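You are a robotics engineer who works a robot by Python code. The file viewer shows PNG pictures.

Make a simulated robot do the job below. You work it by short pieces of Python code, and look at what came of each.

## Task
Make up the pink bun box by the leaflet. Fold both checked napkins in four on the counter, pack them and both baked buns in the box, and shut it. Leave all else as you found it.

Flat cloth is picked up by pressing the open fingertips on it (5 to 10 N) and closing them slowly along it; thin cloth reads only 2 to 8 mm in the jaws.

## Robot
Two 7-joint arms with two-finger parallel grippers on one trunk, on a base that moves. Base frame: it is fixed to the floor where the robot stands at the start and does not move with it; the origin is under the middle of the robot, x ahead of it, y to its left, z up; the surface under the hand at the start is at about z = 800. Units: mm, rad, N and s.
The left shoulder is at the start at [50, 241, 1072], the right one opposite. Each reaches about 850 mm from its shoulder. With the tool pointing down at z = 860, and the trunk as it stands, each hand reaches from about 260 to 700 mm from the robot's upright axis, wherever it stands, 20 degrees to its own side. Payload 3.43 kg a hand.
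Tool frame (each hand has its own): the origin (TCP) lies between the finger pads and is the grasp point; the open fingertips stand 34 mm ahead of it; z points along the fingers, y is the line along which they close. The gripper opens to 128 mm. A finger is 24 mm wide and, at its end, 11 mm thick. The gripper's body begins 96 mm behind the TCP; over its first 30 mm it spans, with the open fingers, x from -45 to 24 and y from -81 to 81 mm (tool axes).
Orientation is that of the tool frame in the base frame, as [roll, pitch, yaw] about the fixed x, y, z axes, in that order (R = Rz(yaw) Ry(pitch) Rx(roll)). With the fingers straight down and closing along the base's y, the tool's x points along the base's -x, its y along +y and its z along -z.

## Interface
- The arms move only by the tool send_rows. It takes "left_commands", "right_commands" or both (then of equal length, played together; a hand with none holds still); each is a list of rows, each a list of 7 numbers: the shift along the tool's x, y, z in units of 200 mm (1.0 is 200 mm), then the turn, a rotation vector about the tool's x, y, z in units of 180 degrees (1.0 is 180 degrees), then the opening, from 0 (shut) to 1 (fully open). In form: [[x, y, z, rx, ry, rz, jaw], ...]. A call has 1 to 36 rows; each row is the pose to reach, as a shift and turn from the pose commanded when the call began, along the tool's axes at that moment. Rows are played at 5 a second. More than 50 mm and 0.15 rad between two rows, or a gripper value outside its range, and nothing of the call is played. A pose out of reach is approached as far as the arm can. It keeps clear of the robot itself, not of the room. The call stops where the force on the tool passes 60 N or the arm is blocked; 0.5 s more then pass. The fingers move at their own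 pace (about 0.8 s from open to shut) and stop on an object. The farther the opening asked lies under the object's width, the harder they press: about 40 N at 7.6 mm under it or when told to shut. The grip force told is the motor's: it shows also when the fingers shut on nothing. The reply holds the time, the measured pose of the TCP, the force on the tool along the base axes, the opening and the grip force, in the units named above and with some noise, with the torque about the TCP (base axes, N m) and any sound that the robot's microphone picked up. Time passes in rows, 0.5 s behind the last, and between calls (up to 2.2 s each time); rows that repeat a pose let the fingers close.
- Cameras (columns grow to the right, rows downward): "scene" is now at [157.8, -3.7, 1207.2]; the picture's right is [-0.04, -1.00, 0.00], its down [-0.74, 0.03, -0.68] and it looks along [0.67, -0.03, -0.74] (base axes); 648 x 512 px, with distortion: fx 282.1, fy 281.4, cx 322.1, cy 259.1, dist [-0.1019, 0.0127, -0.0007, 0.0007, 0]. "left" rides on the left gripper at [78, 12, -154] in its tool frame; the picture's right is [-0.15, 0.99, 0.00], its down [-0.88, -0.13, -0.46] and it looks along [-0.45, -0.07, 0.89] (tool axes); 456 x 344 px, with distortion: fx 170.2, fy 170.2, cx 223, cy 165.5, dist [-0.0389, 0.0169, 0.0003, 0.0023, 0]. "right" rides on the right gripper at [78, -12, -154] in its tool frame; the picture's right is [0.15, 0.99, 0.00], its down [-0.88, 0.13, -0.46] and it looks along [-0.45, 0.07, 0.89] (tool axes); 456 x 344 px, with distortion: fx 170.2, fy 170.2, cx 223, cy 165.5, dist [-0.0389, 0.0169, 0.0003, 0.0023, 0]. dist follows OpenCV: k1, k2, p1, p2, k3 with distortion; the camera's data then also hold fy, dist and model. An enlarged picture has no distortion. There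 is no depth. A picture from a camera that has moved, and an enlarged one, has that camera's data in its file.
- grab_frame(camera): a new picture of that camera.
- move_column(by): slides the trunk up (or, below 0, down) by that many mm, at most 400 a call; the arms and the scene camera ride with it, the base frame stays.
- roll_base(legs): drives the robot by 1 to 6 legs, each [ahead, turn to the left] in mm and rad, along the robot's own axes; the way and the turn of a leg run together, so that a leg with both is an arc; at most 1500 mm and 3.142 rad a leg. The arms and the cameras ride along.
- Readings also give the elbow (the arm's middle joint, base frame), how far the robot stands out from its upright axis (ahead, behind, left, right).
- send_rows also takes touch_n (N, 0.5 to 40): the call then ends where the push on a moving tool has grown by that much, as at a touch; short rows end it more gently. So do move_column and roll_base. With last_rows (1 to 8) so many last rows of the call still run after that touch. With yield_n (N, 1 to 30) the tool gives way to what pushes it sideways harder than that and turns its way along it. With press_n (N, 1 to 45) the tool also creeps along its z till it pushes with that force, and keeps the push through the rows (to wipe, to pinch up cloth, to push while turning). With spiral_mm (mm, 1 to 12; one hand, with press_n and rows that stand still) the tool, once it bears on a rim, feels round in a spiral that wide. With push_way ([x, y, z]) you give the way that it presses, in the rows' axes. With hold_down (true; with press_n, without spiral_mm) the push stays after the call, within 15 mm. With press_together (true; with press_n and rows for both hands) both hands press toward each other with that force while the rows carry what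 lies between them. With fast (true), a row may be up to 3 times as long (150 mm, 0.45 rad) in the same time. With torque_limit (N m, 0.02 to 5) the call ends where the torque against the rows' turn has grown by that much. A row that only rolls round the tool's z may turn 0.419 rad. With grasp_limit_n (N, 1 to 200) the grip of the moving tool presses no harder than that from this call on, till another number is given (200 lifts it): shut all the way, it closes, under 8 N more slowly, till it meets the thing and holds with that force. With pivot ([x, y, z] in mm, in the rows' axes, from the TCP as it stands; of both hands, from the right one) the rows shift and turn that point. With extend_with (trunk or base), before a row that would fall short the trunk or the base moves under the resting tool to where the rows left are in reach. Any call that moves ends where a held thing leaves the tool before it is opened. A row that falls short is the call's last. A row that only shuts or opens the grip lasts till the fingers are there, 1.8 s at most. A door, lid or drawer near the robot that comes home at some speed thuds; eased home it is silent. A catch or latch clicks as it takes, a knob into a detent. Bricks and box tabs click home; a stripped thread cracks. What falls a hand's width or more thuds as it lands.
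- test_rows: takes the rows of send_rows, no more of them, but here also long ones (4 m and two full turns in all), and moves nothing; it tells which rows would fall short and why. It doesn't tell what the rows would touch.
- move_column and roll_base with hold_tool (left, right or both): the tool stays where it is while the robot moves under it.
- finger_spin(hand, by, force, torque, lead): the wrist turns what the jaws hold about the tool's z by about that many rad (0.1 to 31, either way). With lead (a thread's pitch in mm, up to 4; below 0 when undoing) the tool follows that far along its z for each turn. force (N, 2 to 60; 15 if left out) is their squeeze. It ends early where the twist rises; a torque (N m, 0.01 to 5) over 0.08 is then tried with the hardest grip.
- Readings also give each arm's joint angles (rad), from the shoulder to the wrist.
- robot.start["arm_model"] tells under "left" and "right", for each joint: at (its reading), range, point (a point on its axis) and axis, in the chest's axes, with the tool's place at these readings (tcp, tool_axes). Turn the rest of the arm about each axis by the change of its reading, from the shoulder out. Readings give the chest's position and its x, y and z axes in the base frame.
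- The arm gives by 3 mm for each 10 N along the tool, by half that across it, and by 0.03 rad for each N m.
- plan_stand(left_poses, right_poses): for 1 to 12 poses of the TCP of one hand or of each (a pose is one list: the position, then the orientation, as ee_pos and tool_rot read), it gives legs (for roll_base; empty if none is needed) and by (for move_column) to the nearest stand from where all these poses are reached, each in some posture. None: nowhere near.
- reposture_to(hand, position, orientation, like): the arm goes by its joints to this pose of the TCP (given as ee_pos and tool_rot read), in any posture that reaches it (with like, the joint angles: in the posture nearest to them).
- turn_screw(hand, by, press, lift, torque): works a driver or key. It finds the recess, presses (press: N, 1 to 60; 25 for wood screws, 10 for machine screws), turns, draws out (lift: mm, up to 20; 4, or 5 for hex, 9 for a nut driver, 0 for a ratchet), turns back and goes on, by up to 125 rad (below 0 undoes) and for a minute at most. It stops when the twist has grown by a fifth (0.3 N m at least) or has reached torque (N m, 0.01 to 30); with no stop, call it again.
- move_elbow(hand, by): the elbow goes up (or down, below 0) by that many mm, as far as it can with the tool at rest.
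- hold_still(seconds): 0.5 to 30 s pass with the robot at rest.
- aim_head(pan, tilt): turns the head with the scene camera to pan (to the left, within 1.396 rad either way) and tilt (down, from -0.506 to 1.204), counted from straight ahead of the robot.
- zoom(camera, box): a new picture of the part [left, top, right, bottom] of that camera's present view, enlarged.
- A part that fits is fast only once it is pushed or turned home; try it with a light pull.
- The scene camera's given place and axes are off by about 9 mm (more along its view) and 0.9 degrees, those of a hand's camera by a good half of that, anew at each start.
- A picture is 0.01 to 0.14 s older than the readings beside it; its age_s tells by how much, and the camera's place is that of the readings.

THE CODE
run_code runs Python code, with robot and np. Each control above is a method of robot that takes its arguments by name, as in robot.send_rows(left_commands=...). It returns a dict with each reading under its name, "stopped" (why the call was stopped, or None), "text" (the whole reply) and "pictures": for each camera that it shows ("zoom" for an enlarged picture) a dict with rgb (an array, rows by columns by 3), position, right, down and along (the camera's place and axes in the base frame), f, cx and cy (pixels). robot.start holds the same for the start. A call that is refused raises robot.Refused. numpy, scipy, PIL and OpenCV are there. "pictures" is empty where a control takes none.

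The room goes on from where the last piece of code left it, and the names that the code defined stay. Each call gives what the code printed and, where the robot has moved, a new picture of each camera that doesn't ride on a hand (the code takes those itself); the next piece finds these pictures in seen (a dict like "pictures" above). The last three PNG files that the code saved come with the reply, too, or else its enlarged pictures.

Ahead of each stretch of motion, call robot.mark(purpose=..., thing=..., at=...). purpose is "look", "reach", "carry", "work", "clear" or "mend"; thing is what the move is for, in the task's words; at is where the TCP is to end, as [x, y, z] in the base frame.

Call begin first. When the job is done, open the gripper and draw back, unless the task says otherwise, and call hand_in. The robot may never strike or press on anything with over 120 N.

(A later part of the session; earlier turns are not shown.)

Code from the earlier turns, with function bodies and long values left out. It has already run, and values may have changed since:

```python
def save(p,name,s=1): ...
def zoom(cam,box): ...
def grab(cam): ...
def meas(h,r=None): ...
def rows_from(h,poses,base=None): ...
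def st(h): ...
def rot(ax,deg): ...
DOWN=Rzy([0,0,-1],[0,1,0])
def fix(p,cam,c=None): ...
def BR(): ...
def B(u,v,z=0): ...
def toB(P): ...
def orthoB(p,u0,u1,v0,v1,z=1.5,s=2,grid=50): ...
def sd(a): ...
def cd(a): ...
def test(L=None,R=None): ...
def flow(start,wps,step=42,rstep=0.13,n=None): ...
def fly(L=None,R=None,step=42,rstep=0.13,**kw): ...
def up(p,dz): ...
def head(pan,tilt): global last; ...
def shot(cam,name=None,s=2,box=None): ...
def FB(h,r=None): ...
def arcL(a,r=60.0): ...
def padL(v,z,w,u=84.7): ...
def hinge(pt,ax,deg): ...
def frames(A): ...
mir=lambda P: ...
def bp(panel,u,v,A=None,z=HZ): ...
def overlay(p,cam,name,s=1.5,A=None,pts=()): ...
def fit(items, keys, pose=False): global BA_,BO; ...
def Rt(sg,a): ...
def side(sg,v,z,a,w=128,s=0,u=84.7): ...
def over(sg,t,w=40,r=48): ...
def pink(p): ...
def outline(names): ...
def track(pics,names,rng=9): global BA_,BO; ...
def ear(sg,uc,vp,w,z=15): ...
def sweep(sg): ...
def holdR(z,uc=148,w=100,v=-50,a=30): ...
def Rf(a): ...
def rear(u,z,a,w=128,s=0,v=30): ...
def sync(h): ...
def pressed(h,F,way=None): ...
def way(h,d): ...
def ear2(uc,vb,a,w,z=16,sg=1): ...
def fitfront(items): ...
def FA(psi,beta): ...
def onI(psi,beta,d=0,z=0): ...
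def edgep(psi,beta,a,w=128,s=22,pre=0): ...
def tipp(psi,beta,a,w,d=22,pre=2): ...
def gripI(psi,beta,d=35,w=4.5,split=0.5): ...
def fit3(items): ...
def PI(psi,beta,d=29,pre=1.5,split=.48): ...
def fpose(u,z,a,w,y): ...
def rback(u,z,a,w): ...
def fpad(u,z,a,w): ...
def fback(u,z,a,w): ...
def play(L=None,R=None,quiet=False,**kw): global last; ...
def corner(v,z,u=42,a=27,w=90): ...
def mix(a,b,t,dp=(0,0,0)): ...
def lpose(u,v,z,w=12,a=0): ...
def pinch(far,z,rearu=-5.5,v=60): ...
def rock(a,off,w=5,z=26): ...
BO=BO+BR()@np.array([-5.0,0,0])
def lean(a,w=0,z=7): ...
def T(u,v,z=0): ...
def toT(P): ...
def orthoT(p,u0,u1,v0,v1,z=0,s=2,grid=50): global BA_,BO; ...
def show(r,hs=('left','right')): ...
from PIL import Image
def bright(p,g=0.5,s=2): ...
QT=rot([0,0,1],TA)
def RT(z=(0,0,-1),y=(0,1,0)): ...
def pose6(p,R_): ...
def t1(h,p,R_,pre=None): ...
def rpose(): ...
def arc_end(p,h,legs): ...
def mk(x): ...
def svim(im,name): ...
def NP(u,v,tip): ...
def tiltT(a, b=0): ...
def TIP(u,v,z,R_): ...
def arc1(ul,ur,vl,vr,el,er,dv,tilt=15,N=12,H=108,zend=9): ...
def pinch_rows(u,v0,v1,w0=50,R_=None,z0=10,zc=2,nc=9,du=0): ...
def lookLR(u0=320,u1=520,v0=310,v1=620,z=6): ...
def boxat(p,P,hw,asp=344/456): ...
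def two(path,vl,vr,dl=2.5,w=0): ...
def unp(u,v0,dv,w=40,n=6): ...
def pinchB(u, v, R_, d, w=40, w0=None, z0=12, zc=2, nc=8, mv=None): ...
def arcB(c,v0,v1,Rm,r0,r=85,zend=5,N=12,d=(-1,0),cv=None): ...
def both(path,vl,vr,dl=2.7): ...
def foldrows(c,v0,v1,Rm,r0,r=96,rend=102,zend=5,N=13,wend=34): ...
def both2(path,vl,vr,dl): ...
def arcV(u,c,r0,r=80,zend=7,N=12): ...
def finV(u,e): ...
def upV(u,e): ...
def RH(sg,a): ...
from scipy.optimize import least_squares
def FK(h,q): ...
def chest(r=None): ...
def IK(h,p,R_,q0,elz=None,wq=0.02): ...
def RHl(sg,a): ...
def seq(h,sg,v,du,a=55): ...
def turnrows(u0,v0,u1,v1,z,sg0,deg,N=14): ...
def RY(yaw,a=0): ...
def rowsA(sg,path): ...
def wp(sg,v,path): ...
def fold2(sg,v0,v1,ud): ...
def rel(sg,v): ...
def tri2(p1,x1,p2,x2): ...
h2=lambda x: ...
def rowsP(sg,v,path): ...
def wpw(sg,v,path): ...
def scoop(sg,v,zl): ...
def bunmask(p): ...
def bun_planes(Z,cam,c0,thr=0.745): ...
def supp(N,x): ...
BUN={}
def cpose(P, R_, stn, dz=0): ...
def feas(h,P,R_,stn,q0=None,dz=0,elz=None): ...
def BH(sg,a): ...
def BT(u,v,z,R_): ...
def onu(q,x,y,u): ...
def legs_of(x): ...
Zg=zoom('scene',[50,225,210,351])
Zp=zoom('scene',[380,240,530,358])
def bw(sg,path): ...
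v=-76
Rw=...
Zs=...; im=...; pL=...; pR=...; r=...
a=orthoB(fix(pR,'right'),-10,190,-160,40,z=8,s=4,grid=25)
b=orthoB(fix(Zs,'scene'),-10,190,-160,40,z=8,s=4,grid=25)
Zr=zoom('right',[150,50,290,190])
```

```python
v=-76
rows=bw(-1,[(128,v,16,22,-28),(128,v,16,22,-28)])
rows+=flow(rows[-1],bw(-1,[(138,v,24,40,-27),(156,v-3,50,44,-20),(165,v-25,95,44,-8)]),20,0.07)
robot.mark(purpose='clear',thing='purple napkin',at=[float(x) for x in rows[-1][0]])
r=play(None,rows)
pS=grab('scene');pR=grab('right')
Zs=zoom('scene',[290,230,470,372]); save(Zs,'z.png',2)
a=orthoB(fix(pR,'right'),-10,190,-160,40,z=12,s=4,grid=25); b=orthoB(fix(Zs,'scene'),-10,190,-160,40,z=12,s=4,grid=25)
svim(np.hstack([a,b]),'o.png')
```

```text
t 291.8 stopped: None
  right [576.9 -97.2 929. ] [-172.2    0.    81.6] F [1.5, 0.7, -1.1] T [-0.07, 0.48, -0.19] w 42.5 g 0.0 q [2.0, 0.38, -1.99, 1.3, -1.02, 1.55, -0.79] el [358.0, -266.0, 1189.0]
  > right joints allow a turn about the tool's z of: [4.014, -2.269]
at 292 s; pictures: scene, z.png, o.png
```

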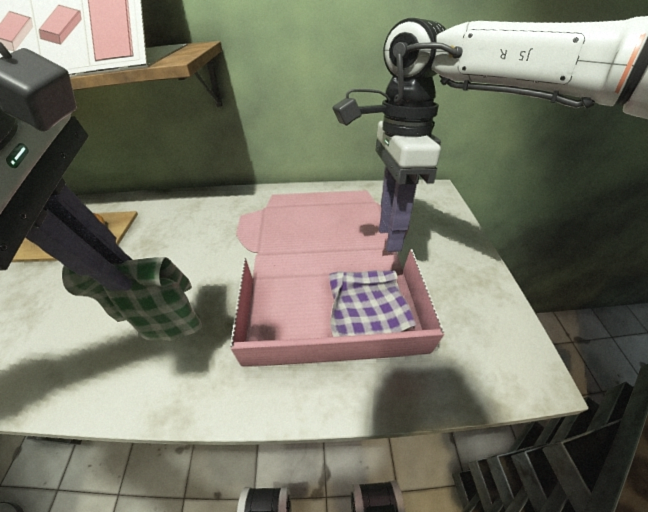

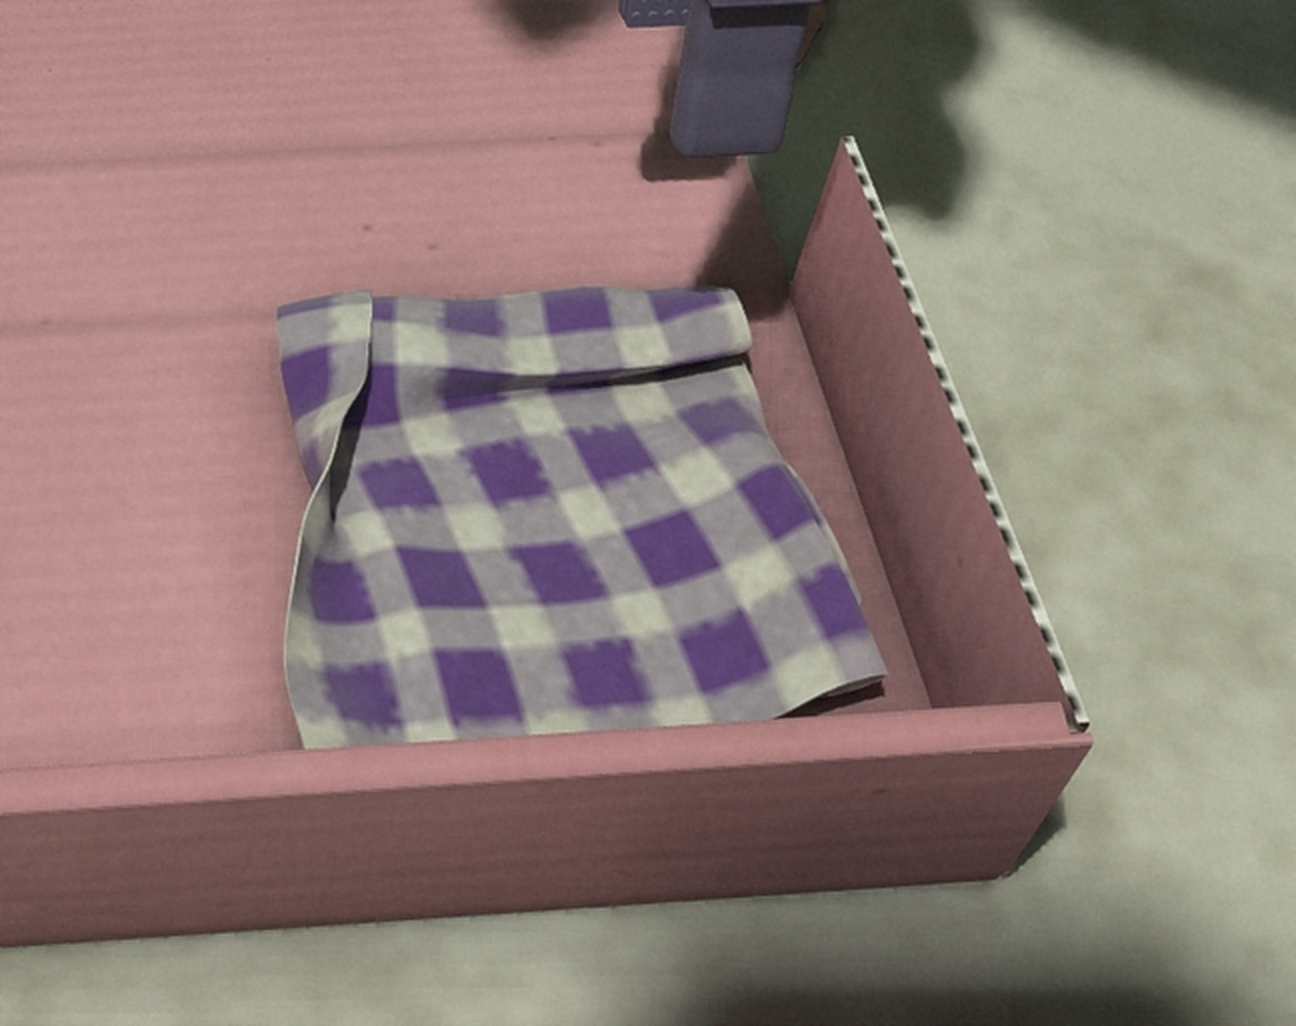

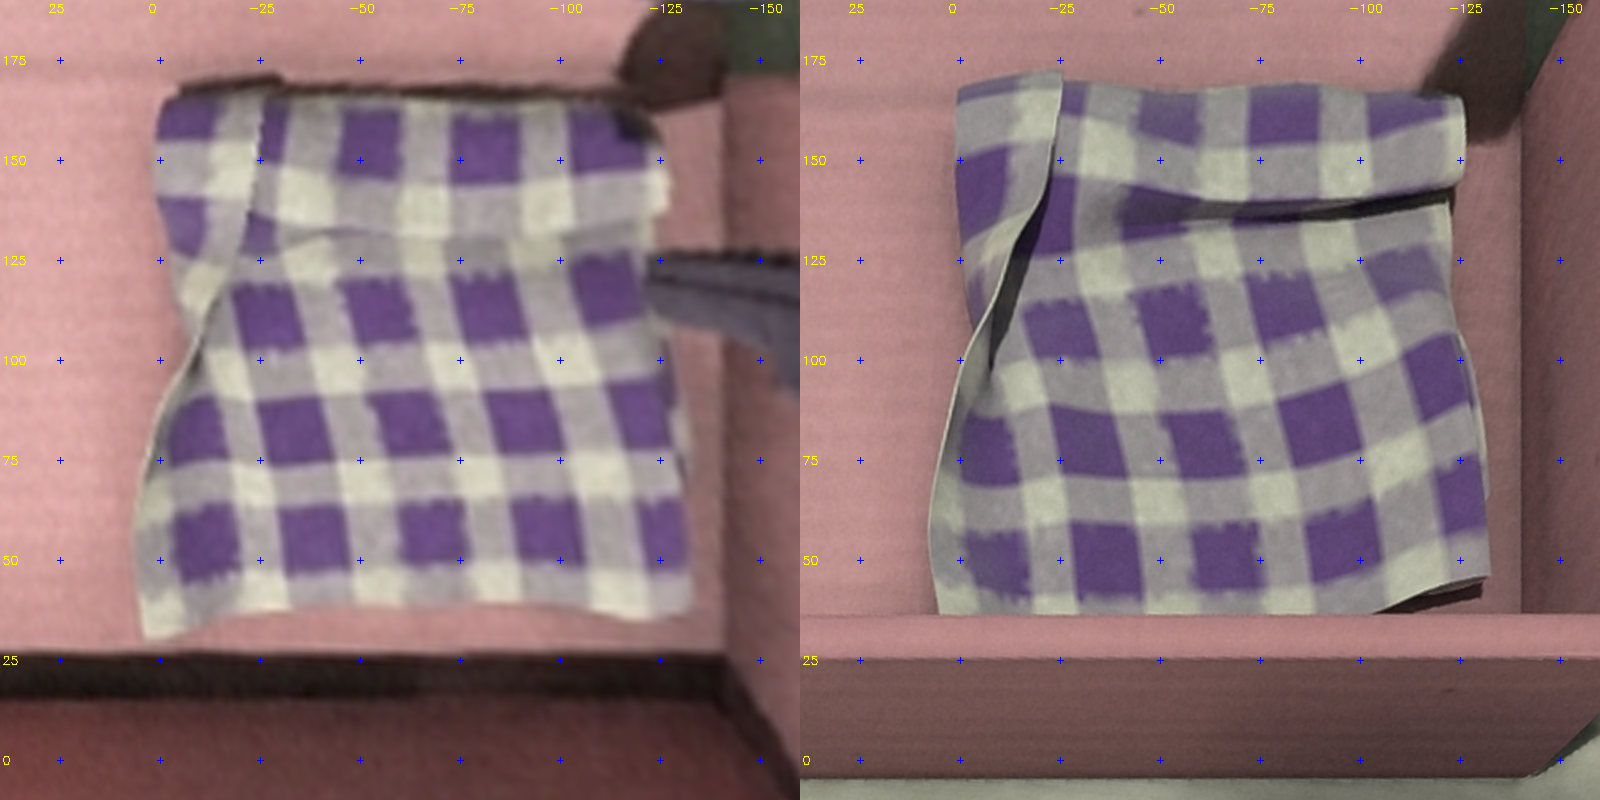

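```python
Zs=zoom('scene',[200,170,480,391]); pL=grab('left')
track([(Zs,'scene')],['dl','tk','lid'] if False else ['dl','tk','dr'])
overlay(Zs,'scene','o.png',2)
overlay(pL,'left','l.png',2.5); overlay(pR,'right','r.png',2.5)
```

```text
n 50 shift(u,v) [6.2 2.1] turn 0.10 rms 0.10 BO [431.   28.5 800. ] -8.56
at 292 s; pictures: o.png, l.png, r.png
```

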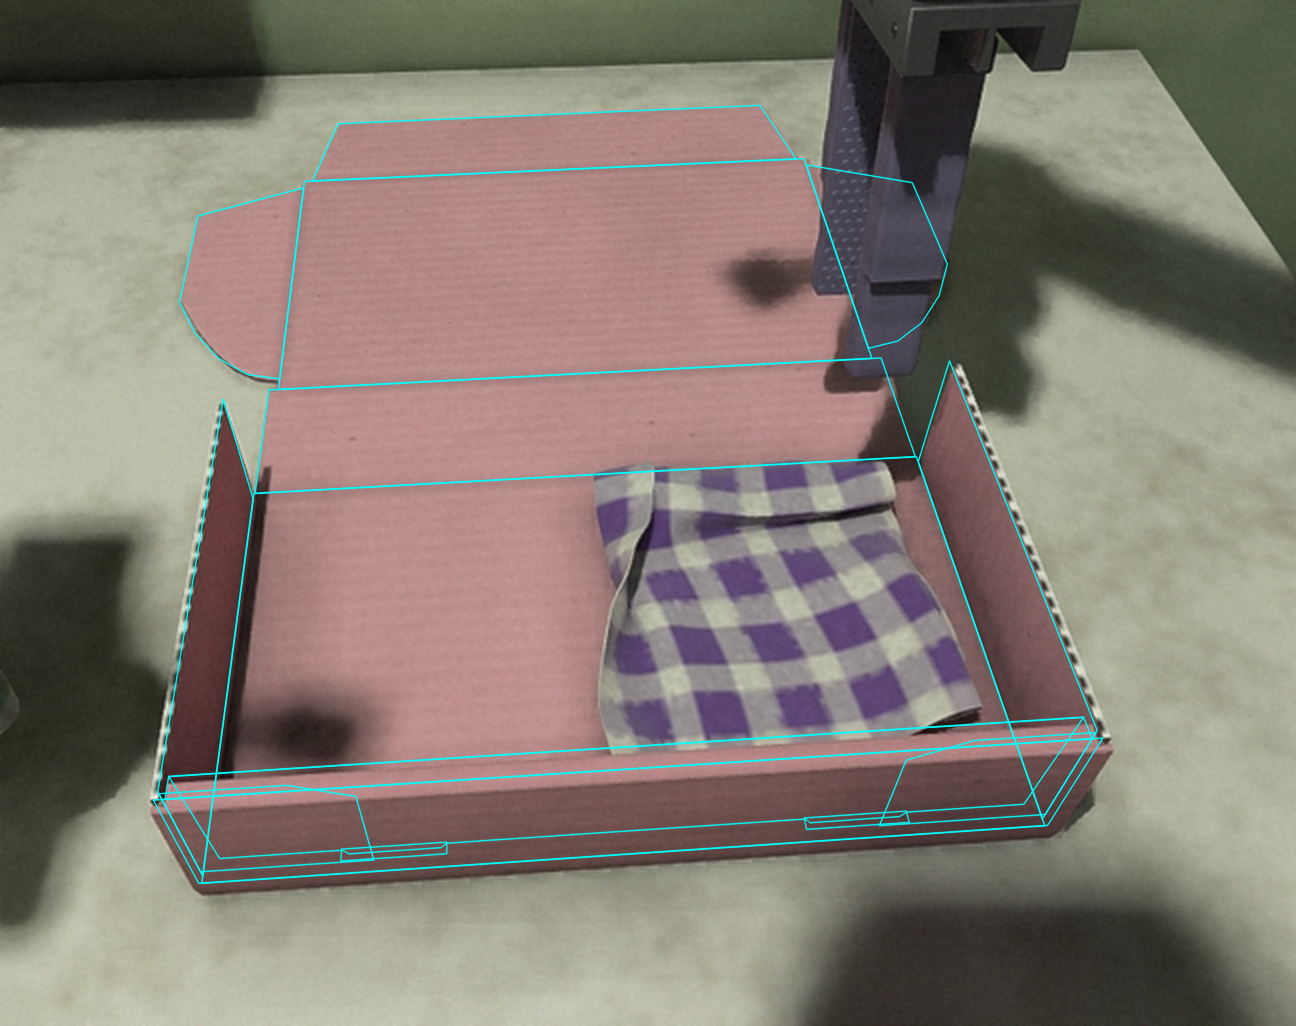

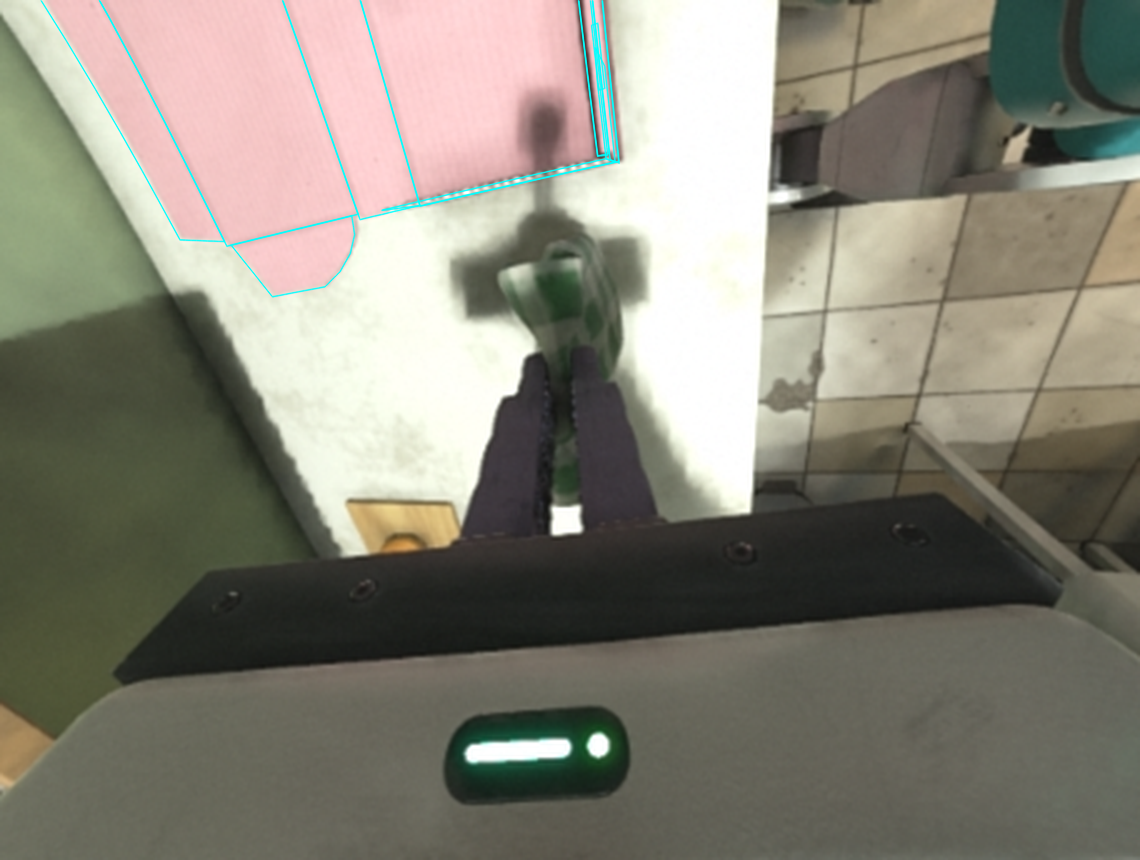

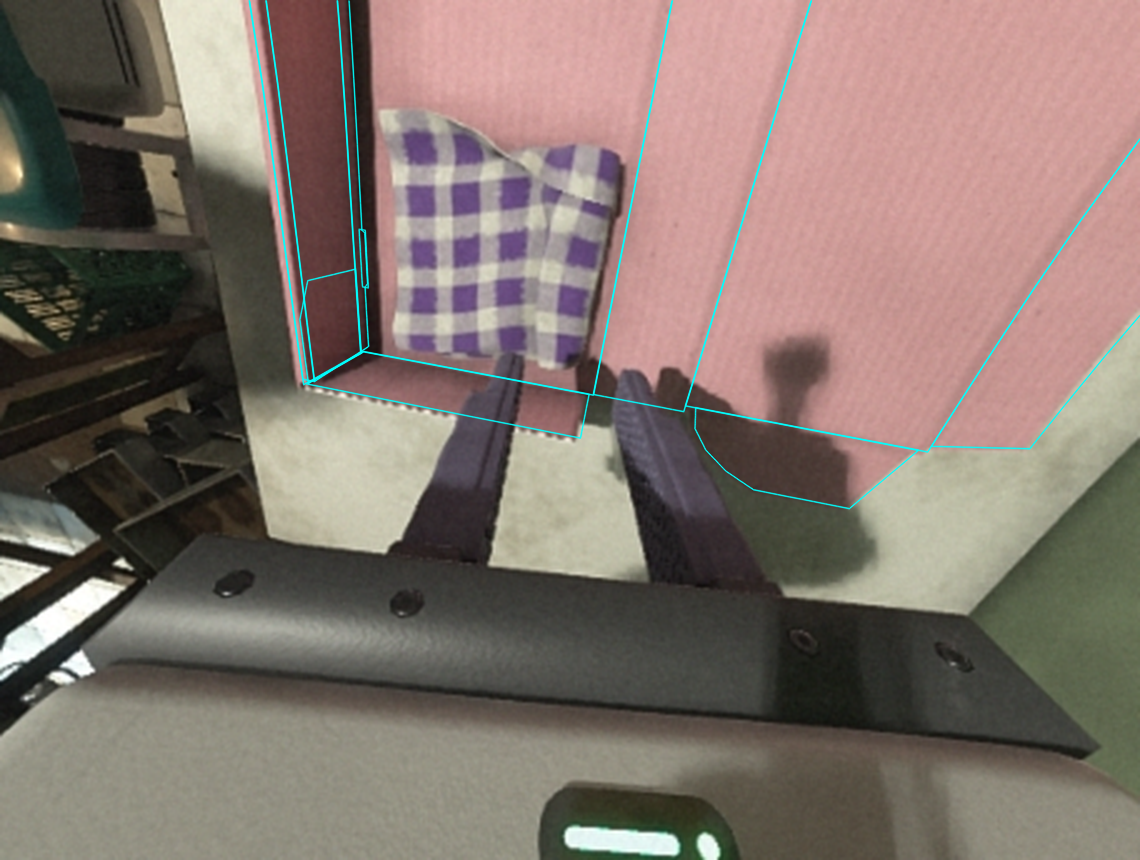

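```python
BO=BO+BR()@np.array([-1.7,-1.1,0])
v=58
Lw=bw(1,[(-25,150,180,0,8),(-44,82,158,0,4),(-35,v,137,0,0),(0,v,134,0,-8),(45,v,116,0,-18),(75,v,84,0,-23),(100,v,48,0,-26),(124,v,18,0,-26)])
a=flow(st('left'),Lw,20,0.07)
b=flow(st('right'),bw(-1,[(150,-215,115,44,0)]),22,0.07); print(len(a),len(b))
r=test(list(a),list(b))
if 'every row is in reach' in r['text']:
    robot.mark(purpose='carry',thing='green napkin into the box',at=[float(x) for x in Lw[-1][0]])
    r=play(a,b)
    pS=grab('scene');pR=grab('right');pL=grab('left')
    Zs=zoom('scene',[215,230,395,372]); save(Zs,'z.png',2)
    a=orthoB(fix(pL,'left'),-10,190,-40,160,z=8,s=4,grid=25); b=orthoB(fix(Zs,'scene'),-10,190,-40,160,z=8,s=4,grid=25)
    svim(np.hstack([a,b]),'o.png')
```

```text
23 7
every row is in reach
t 297.4 stopped: None
  left [574.9  65.  849. ] [154.2  -0.1 -98.5] F [-1.7, 0.5, 0.3] T [-0.38, -0.26, 0.03] w 8.1 g 29.7 q [1.72, -0.01, -1.99, 0.84, -0.85, 1.69, -0.79] el [489.0, 279.0, 1113.0]
  right [ 544.6 -206.3  948.8] [179.9  -0.2  81.7] F [1.3, 0.8, 1.6] T [-0.19, 0.25, 0.06] w 42.5 g 0.1 q [2.12, 0.74, -2.02, 1.58, -1.17, 1.52, -0.86] el [281.0, -352.0, 1193.0]
  > left joints allow a turn about the tool's z of: [2.269, -4.014]
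  > right joints allow a turn about the tool's z of: [4.014, -2.094]
at 297 s; pictures: scene, z.png, o.png
```

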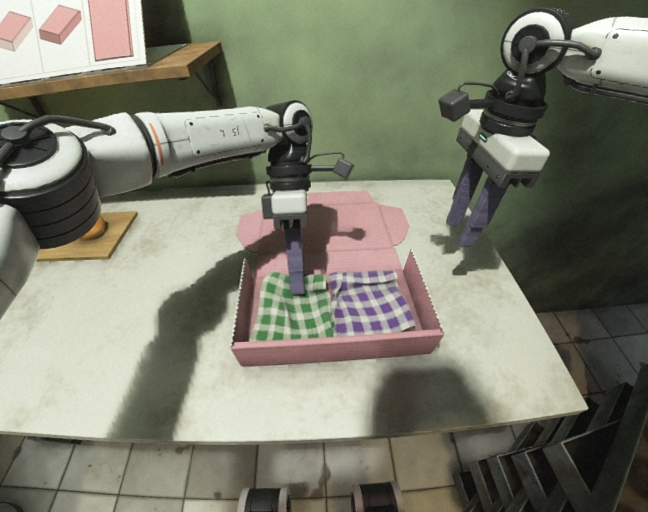

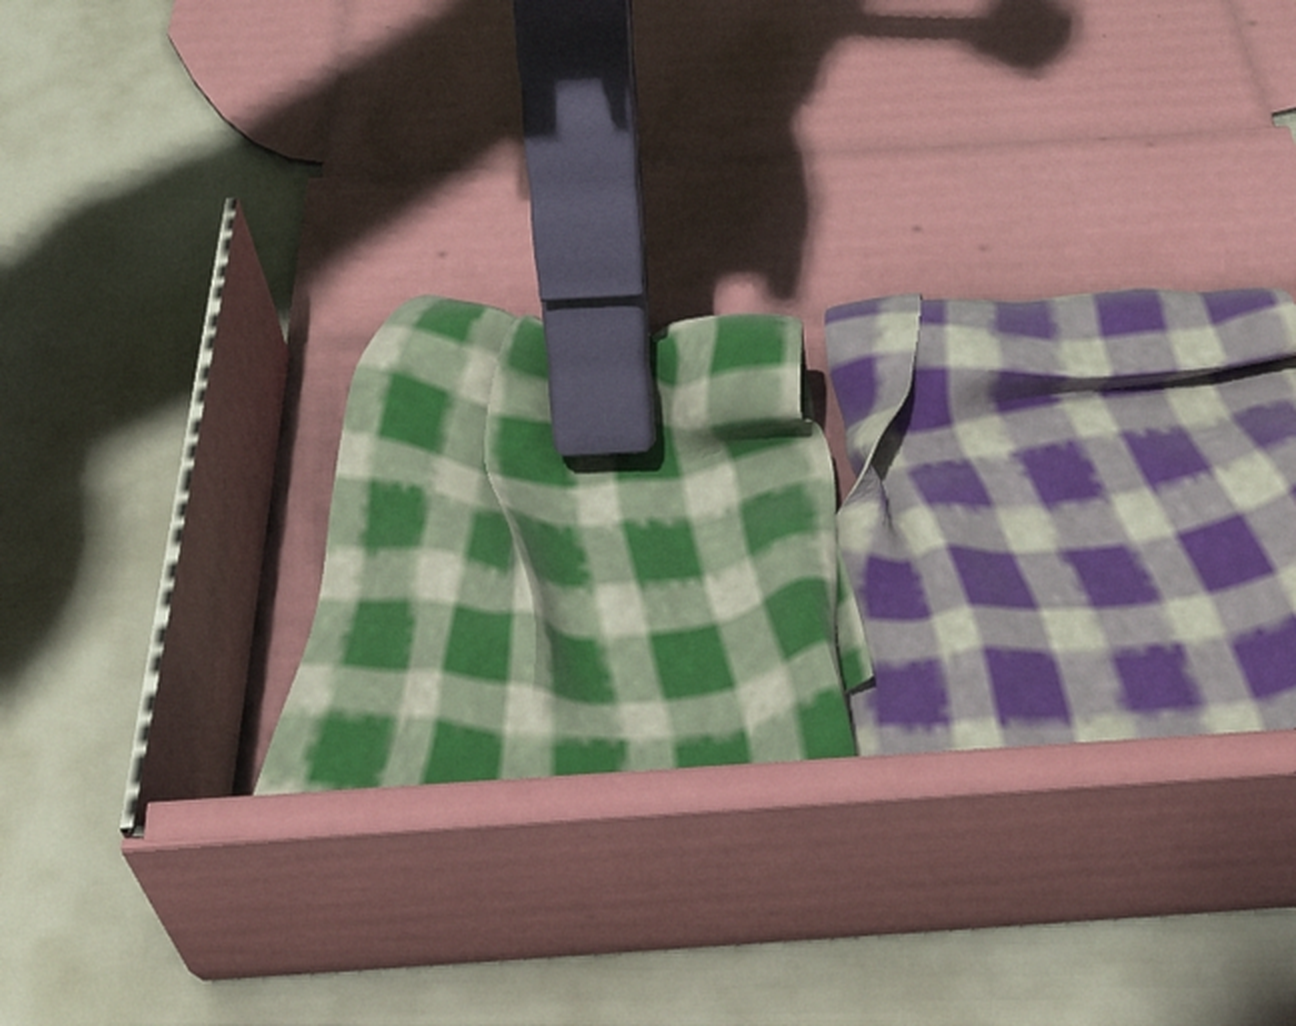

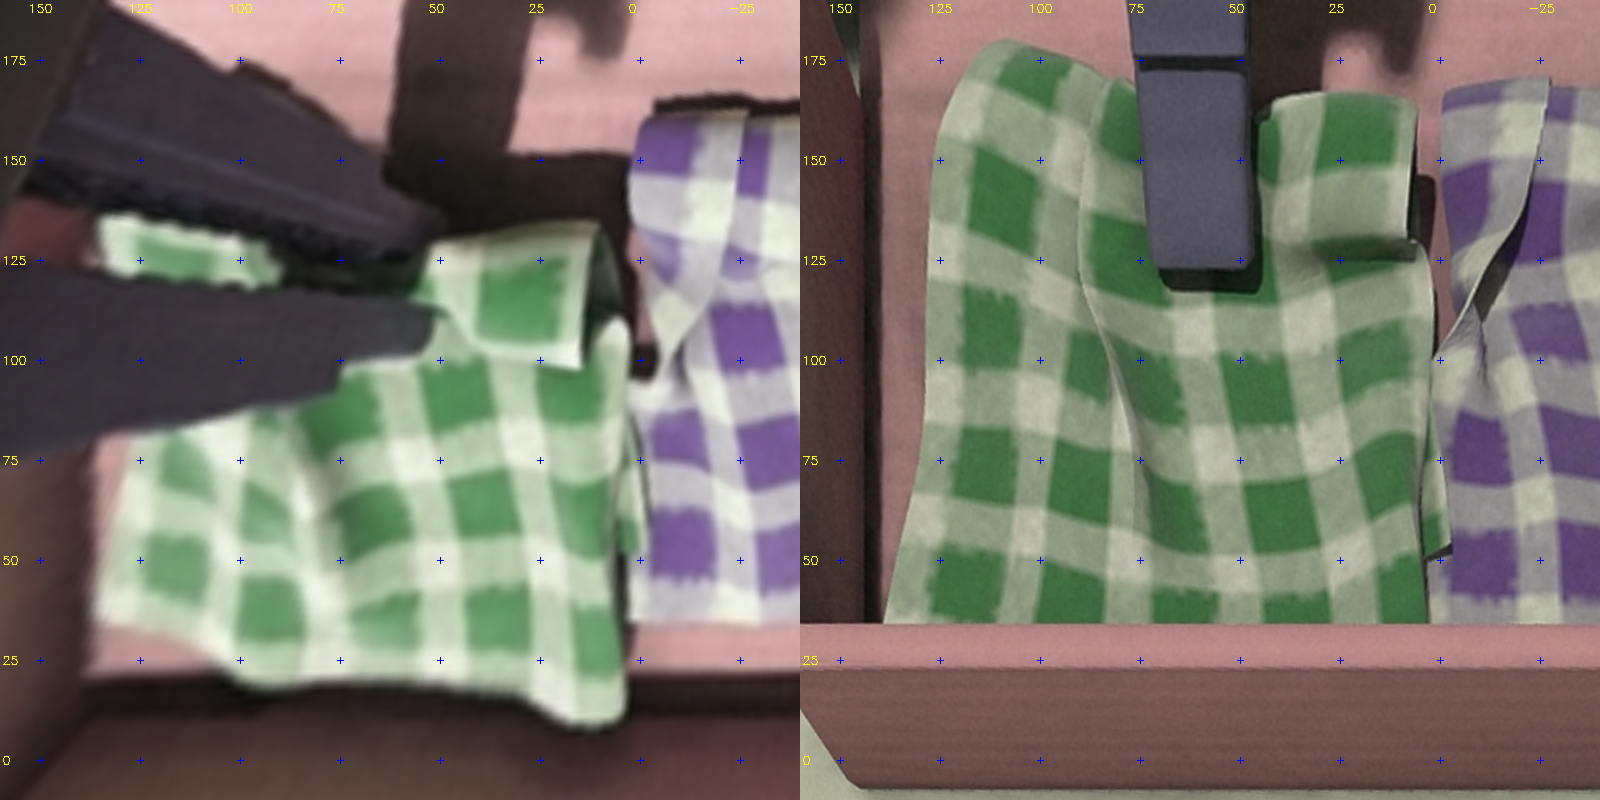

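```python
v=55
rows=bw(1,[(125,v,18,0,-26),(126,v,20,26,-26),(126,v,20,26,-26)])
rows+=flow(rows[-1],bw(1,[(134,v,30,42,-25),(150,v+4,58,46,-18),(158,v+35,105,56,-4)]),20,0.07)
robot.mark(purpose='clear',thing='green napkin',at=[float(x) for x in rows[-1][0]])
r=play(rows,None)
pS=grab('scene');pR=grab('right');pL=grab('left')
Zs=zoom('scene',[220,210,450,391]); overlay(Zs,'scene','z.png',2)
a=orthoB(fix(pL,'left'),-10,190,-160,160,z=12,s=3,grid=25); b=orthoB(fix(Zs,'scene'),-10,190,-160,160,z=12,s=3,grid=25)
svim(np.vstack([a,b]),'o.png')
```

```text
t 299.9 stopped: None
  left [601.3  92.8 938.9] [175.9  -0.2 -98.6] F [-0.8, 1.9, -0.6] T [-0.51, -0.09, -0.01] w 54.3 g 0.1 q [2.04, 0.21, -1.99, 1.29, -0.98, 1.47, -0.62] el [471.0, 351.0, 1206.0]
  > left joints allow a turn about the tool's z of: [2.443, -3.84]
at 300 s; pictures: scene, z.png, o.png
```

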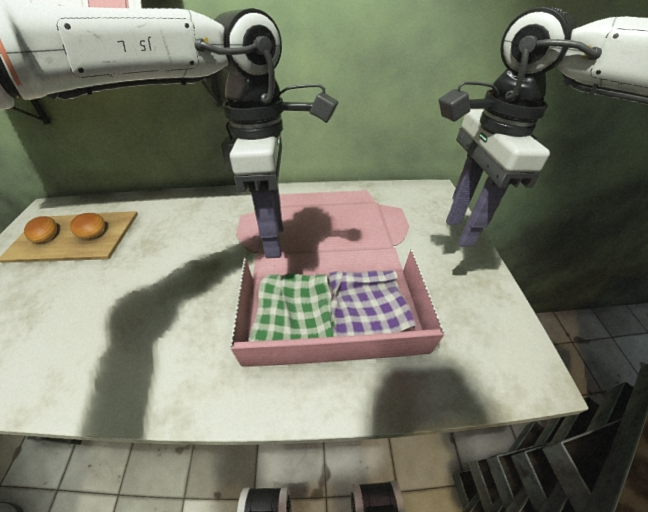

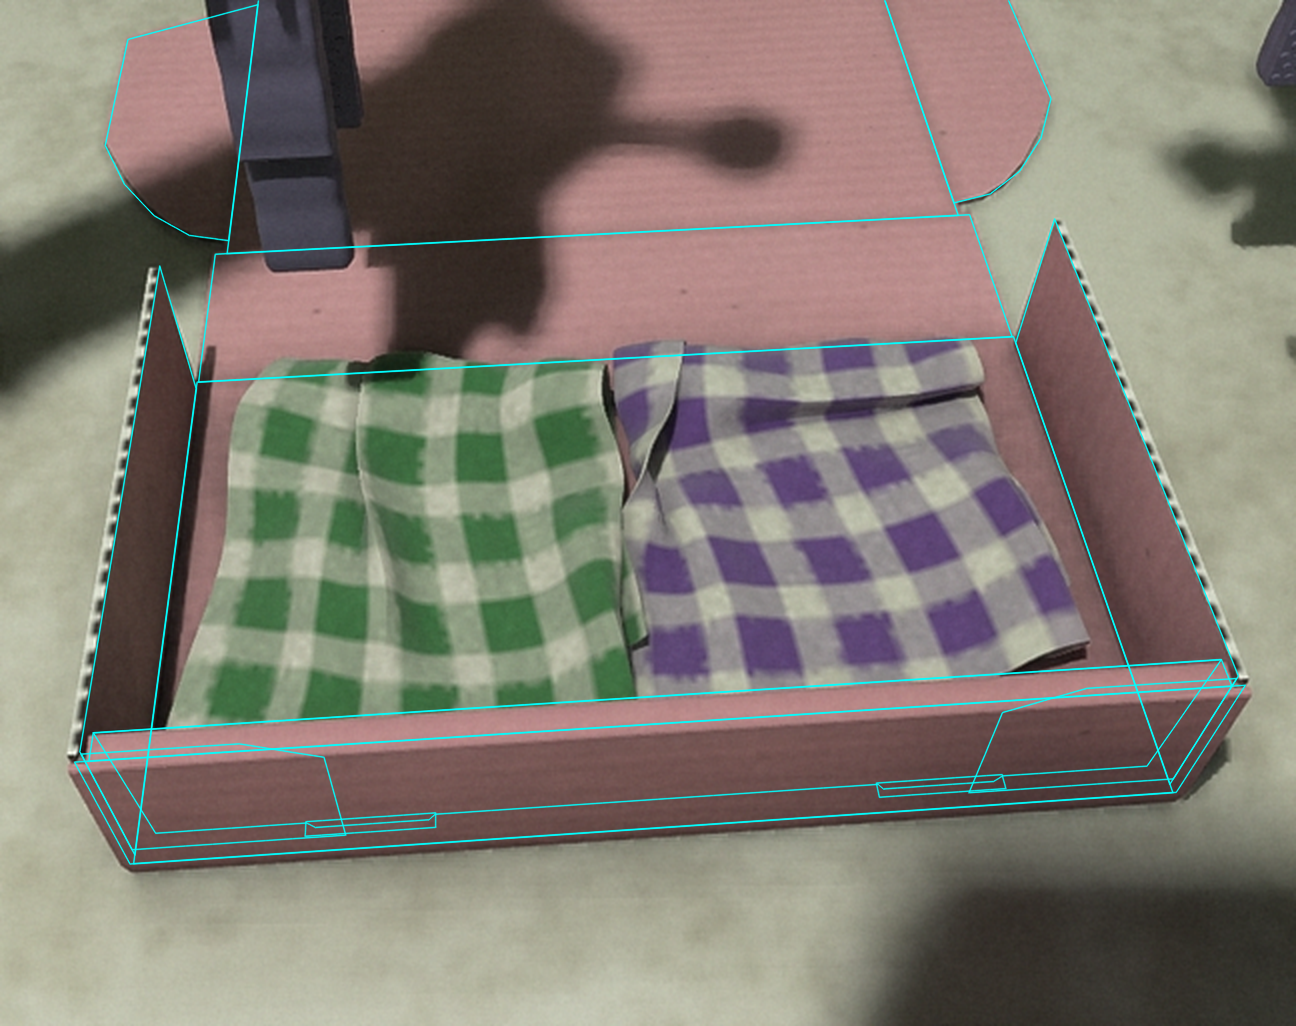

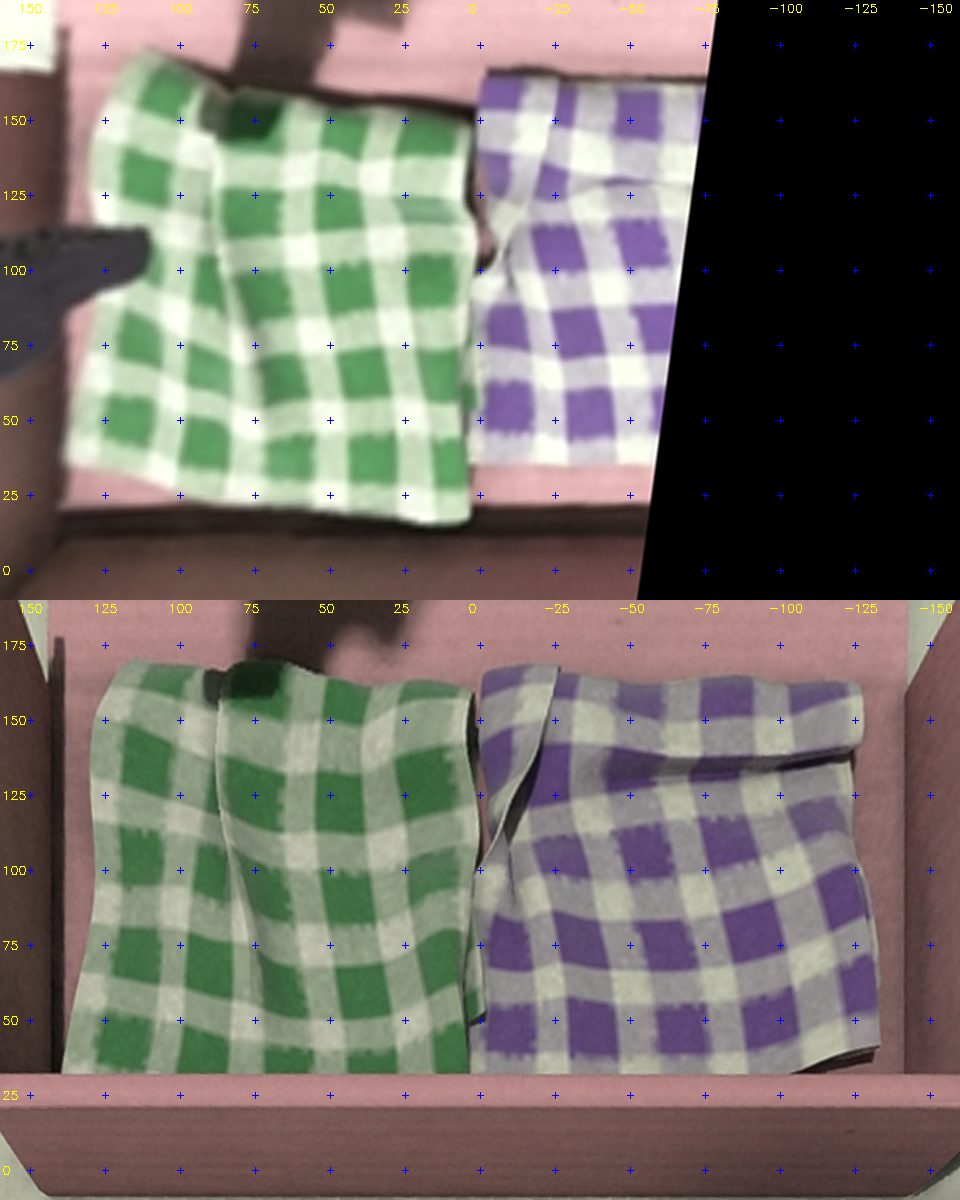

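```python
Z1=zoom('scene',[245,265,345,344]); save(Z1,'z.png',2)
Z2=zoom('left',boxat(fix(pL,'left'),B(90,65,10),75)); svim(bright(Z2,1.3,3),'l.png')
Z3=zoom('right',boxat(fix(pR,'right'),B(90,0,10),80)); svim(bright(Z3,0.9,3),'r.png')
```

```text
at 300 s; pictures: z.png, l.png, r.png
```

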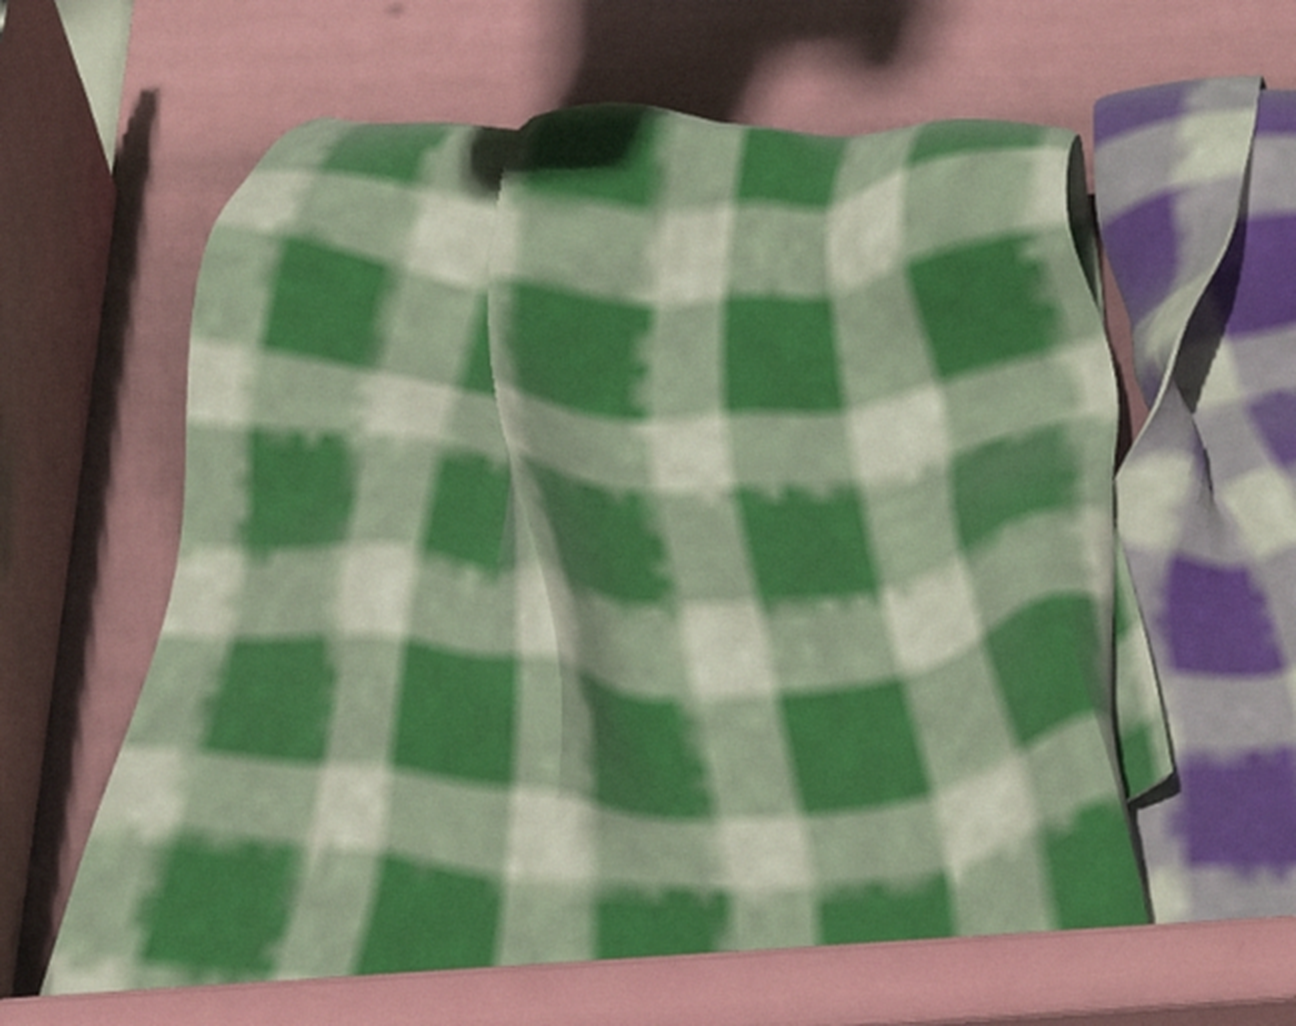

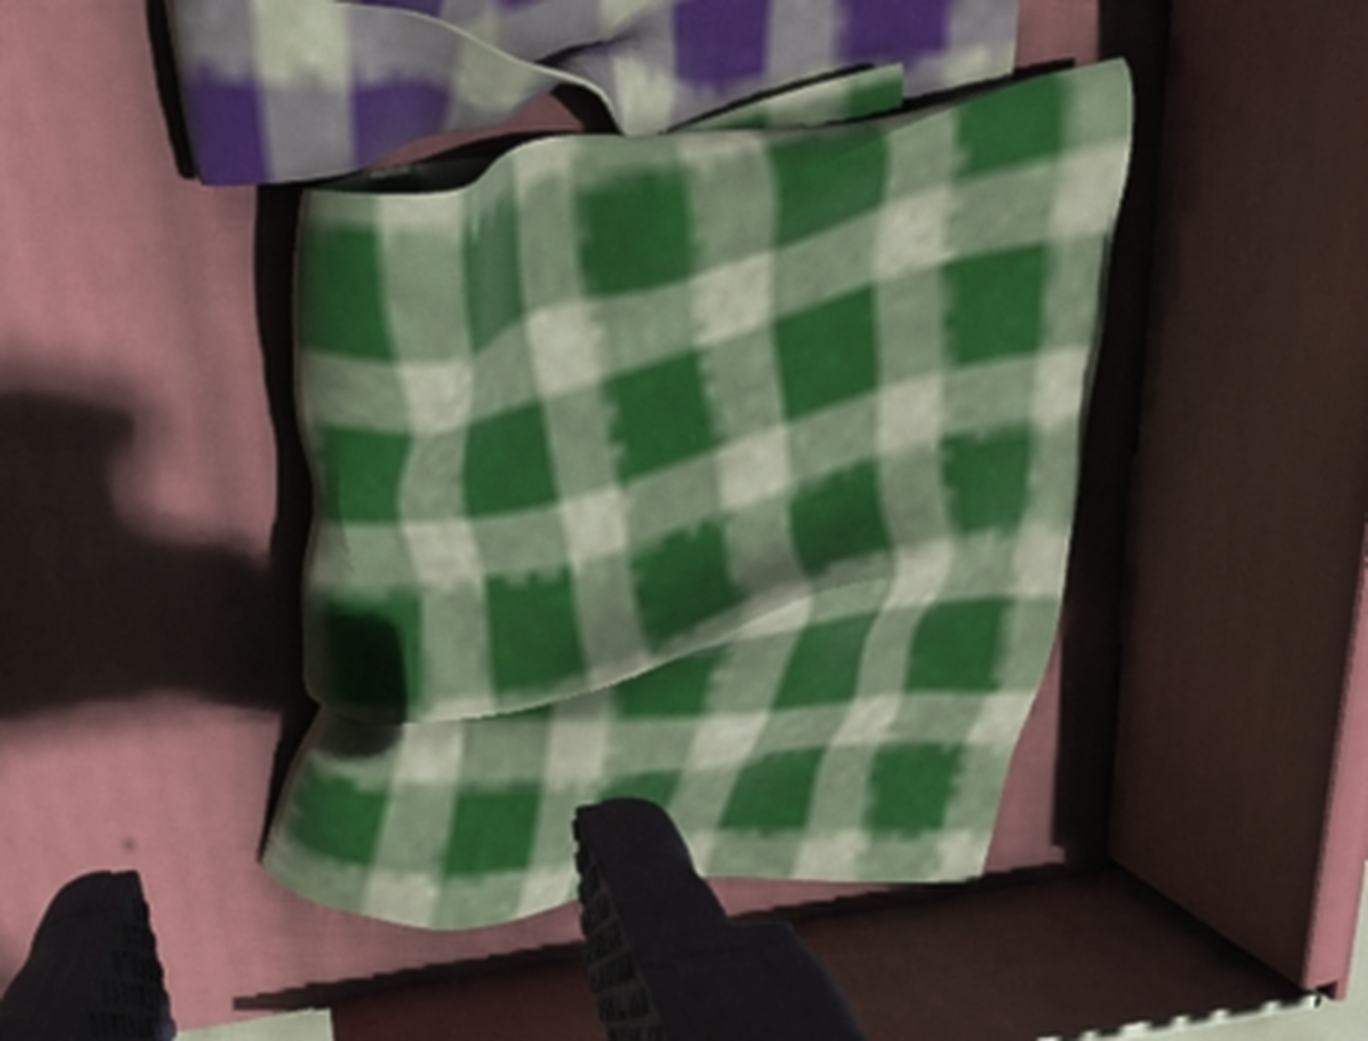

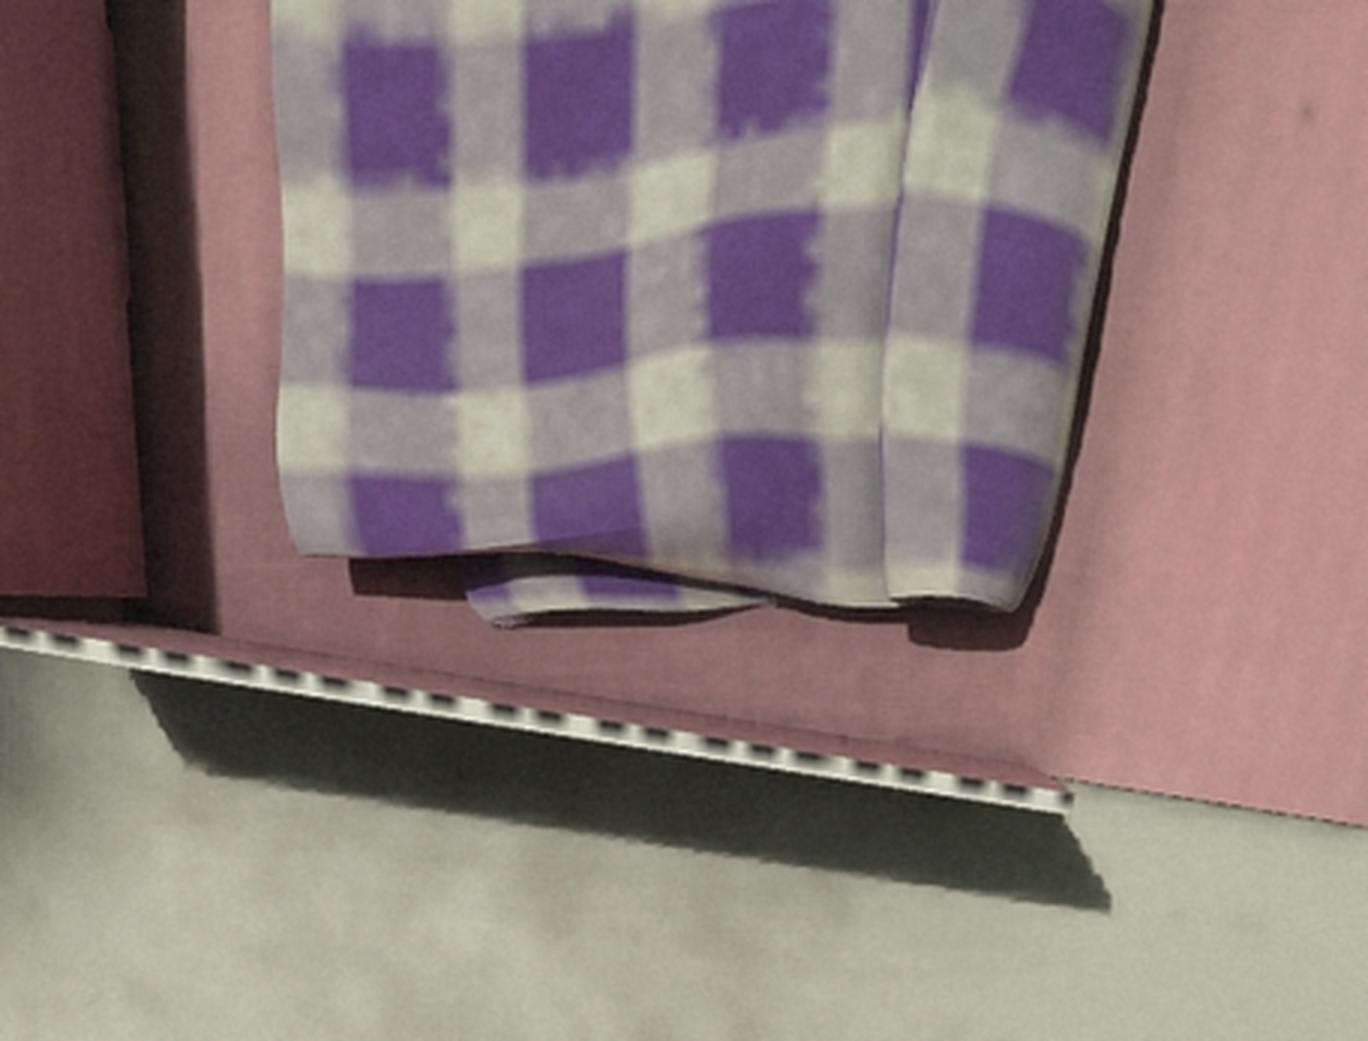

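```python
Zb5=zoom('scene',[0,190,140,280]); 
for nm in ('near','far'):
    x0=BUN[nm].copy(); pl=bun_planes(Zb5,'scene',T(*x0[:3]))
    s=least_squares(lambda d:[supp(N,x0+np.r_[d,np.zeros(6)])-N@o for N,o in pl],[0,0],loss='soft_l1'); print(nm,x0[:3],s.x,np.sqrt(np.mean(s.fun**2)))
Zsh=zoom('scene',[0,20,240,150]); im=Image.new('RGB',(1296,520)); im.paste(Image.fromarray(Zb5['rgb']),(0,0)); im.paste(bright(Zsh,0.7,1),(648,0)); im.save('z.png')
STN=(77.9,138.5,0)
def RZ(psi,a): return QT@rot([0,0,1],psi)@rot([0,1,0],-a)@DOWN
def gpose(nm,psi,a,back=0,fw=11,zt=23.5):
    R_=RZ(psi,a); c=BUN[nm]; d=np.array([np.cos(np.radians(psi)),np.sin(np.radians(psi))])
    return TIP(c[0]+fw*d[0],c[1]+fw*d[1],zt,R_)-back*R_[:,2],R_
for nm,psi,a_ in (('near',45,38),('near',45,42),('far',42,42),('far',42,45),('far',42,48)):
    P,R_=gpose(nm,psi,a_); q,e,ea,pts=feas('left',P,R_,STN); print(nm,psi,a_,'%.1f %.3f'%(e,ea),np.round(q,2),np.round(pts[3]))
for v,psi,a_ in((-62,0,40),(-62,20,40),(-62,-20,40),(-62,0,30),(62,0,42),(62,20,42),(62,45,45),(62,0,45)):
    R_=RZ(psi,a_); q,e,ea,pts=feas('left',B(100,v,25)-34*R_[:,2],R_,STN); print(v,psi,a_,'%.1f %.3f'%(e,ea),np.round(q,2),np.round(pts[3]))
```

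```text
near [743.5 664.8  25.8] [0.7 4.6] 0.48000128648802626
far [744.6 797.4  23.2] [-0.8  6.7] 0.7723470337325961
near 45 38 0.0 0.000 [ 1.9  0.7 -2.5  1.1 -1.7  0.8 -1.8] [280. 436.  75.]
near 45 42 0.0 0.000 [ 2.   0.7 -2.6  1.2 -1.8  0.8 -1.7] [279. 435.  82.]
far 42 42 0.0 0.000 [ 1.8  0.8 -2.4  0.8 -1.5  0.7 -2.3] [265. 463.  32.]
far 42 45 0.0 0.000 [ 1.8  0.8 -2.5  0.8 -1.6  0.6 -2.1] [260. 466.  40.]
far 42 48 0.0 0.000 [ 1.9  0.8 -2.6  0.9 -1.8  0.5 -2. ] [258. 467.  47.]
-62 0 40 0.0 0.000 [ 2.1 -0.3 -2.1  1.8 -1.8  1.2 -0.9] [303. 135. 145.]
-62 20 40 0.0 0.000 [ 2.  -0.4 -2.   1.6 -1.7  1.4 -0.8] [307. 103. 106.]
-62 -20 40 0.0 0.000 [ 2.1 -0.1 -2.1  2.  -2.1  1.  -1.1] [322. 195. 143.]
-62 0 30 0.0 0.000 [ 2.1 -0.2 -2.   1.7 -1.7  1.1 -1.2] [315. 160. 140.]
62 0 42 0.0 0.000 [ 2.1  0.1 -2.2  2.2 -2.1  1.2 -0.8] [322. 243. 151.]
62 20 42 0.0 0.000 [ 2.1 -0.1 -2.1  2.  -1.8  1.3 -0.7] [314. 183. 154.]
62 45 45 0.0 0.000 [ 2.1 -0.3 -2.2  1.7 -1.5  1.5 -0.5] [302. 121. 136.]
62 0 45 0.0 0.000 [ 2.1  0.  -2.2  2.2 -2.2  1.3 -0.8] [322. 232. 149.]
at 300 s; pictures: z.png
```

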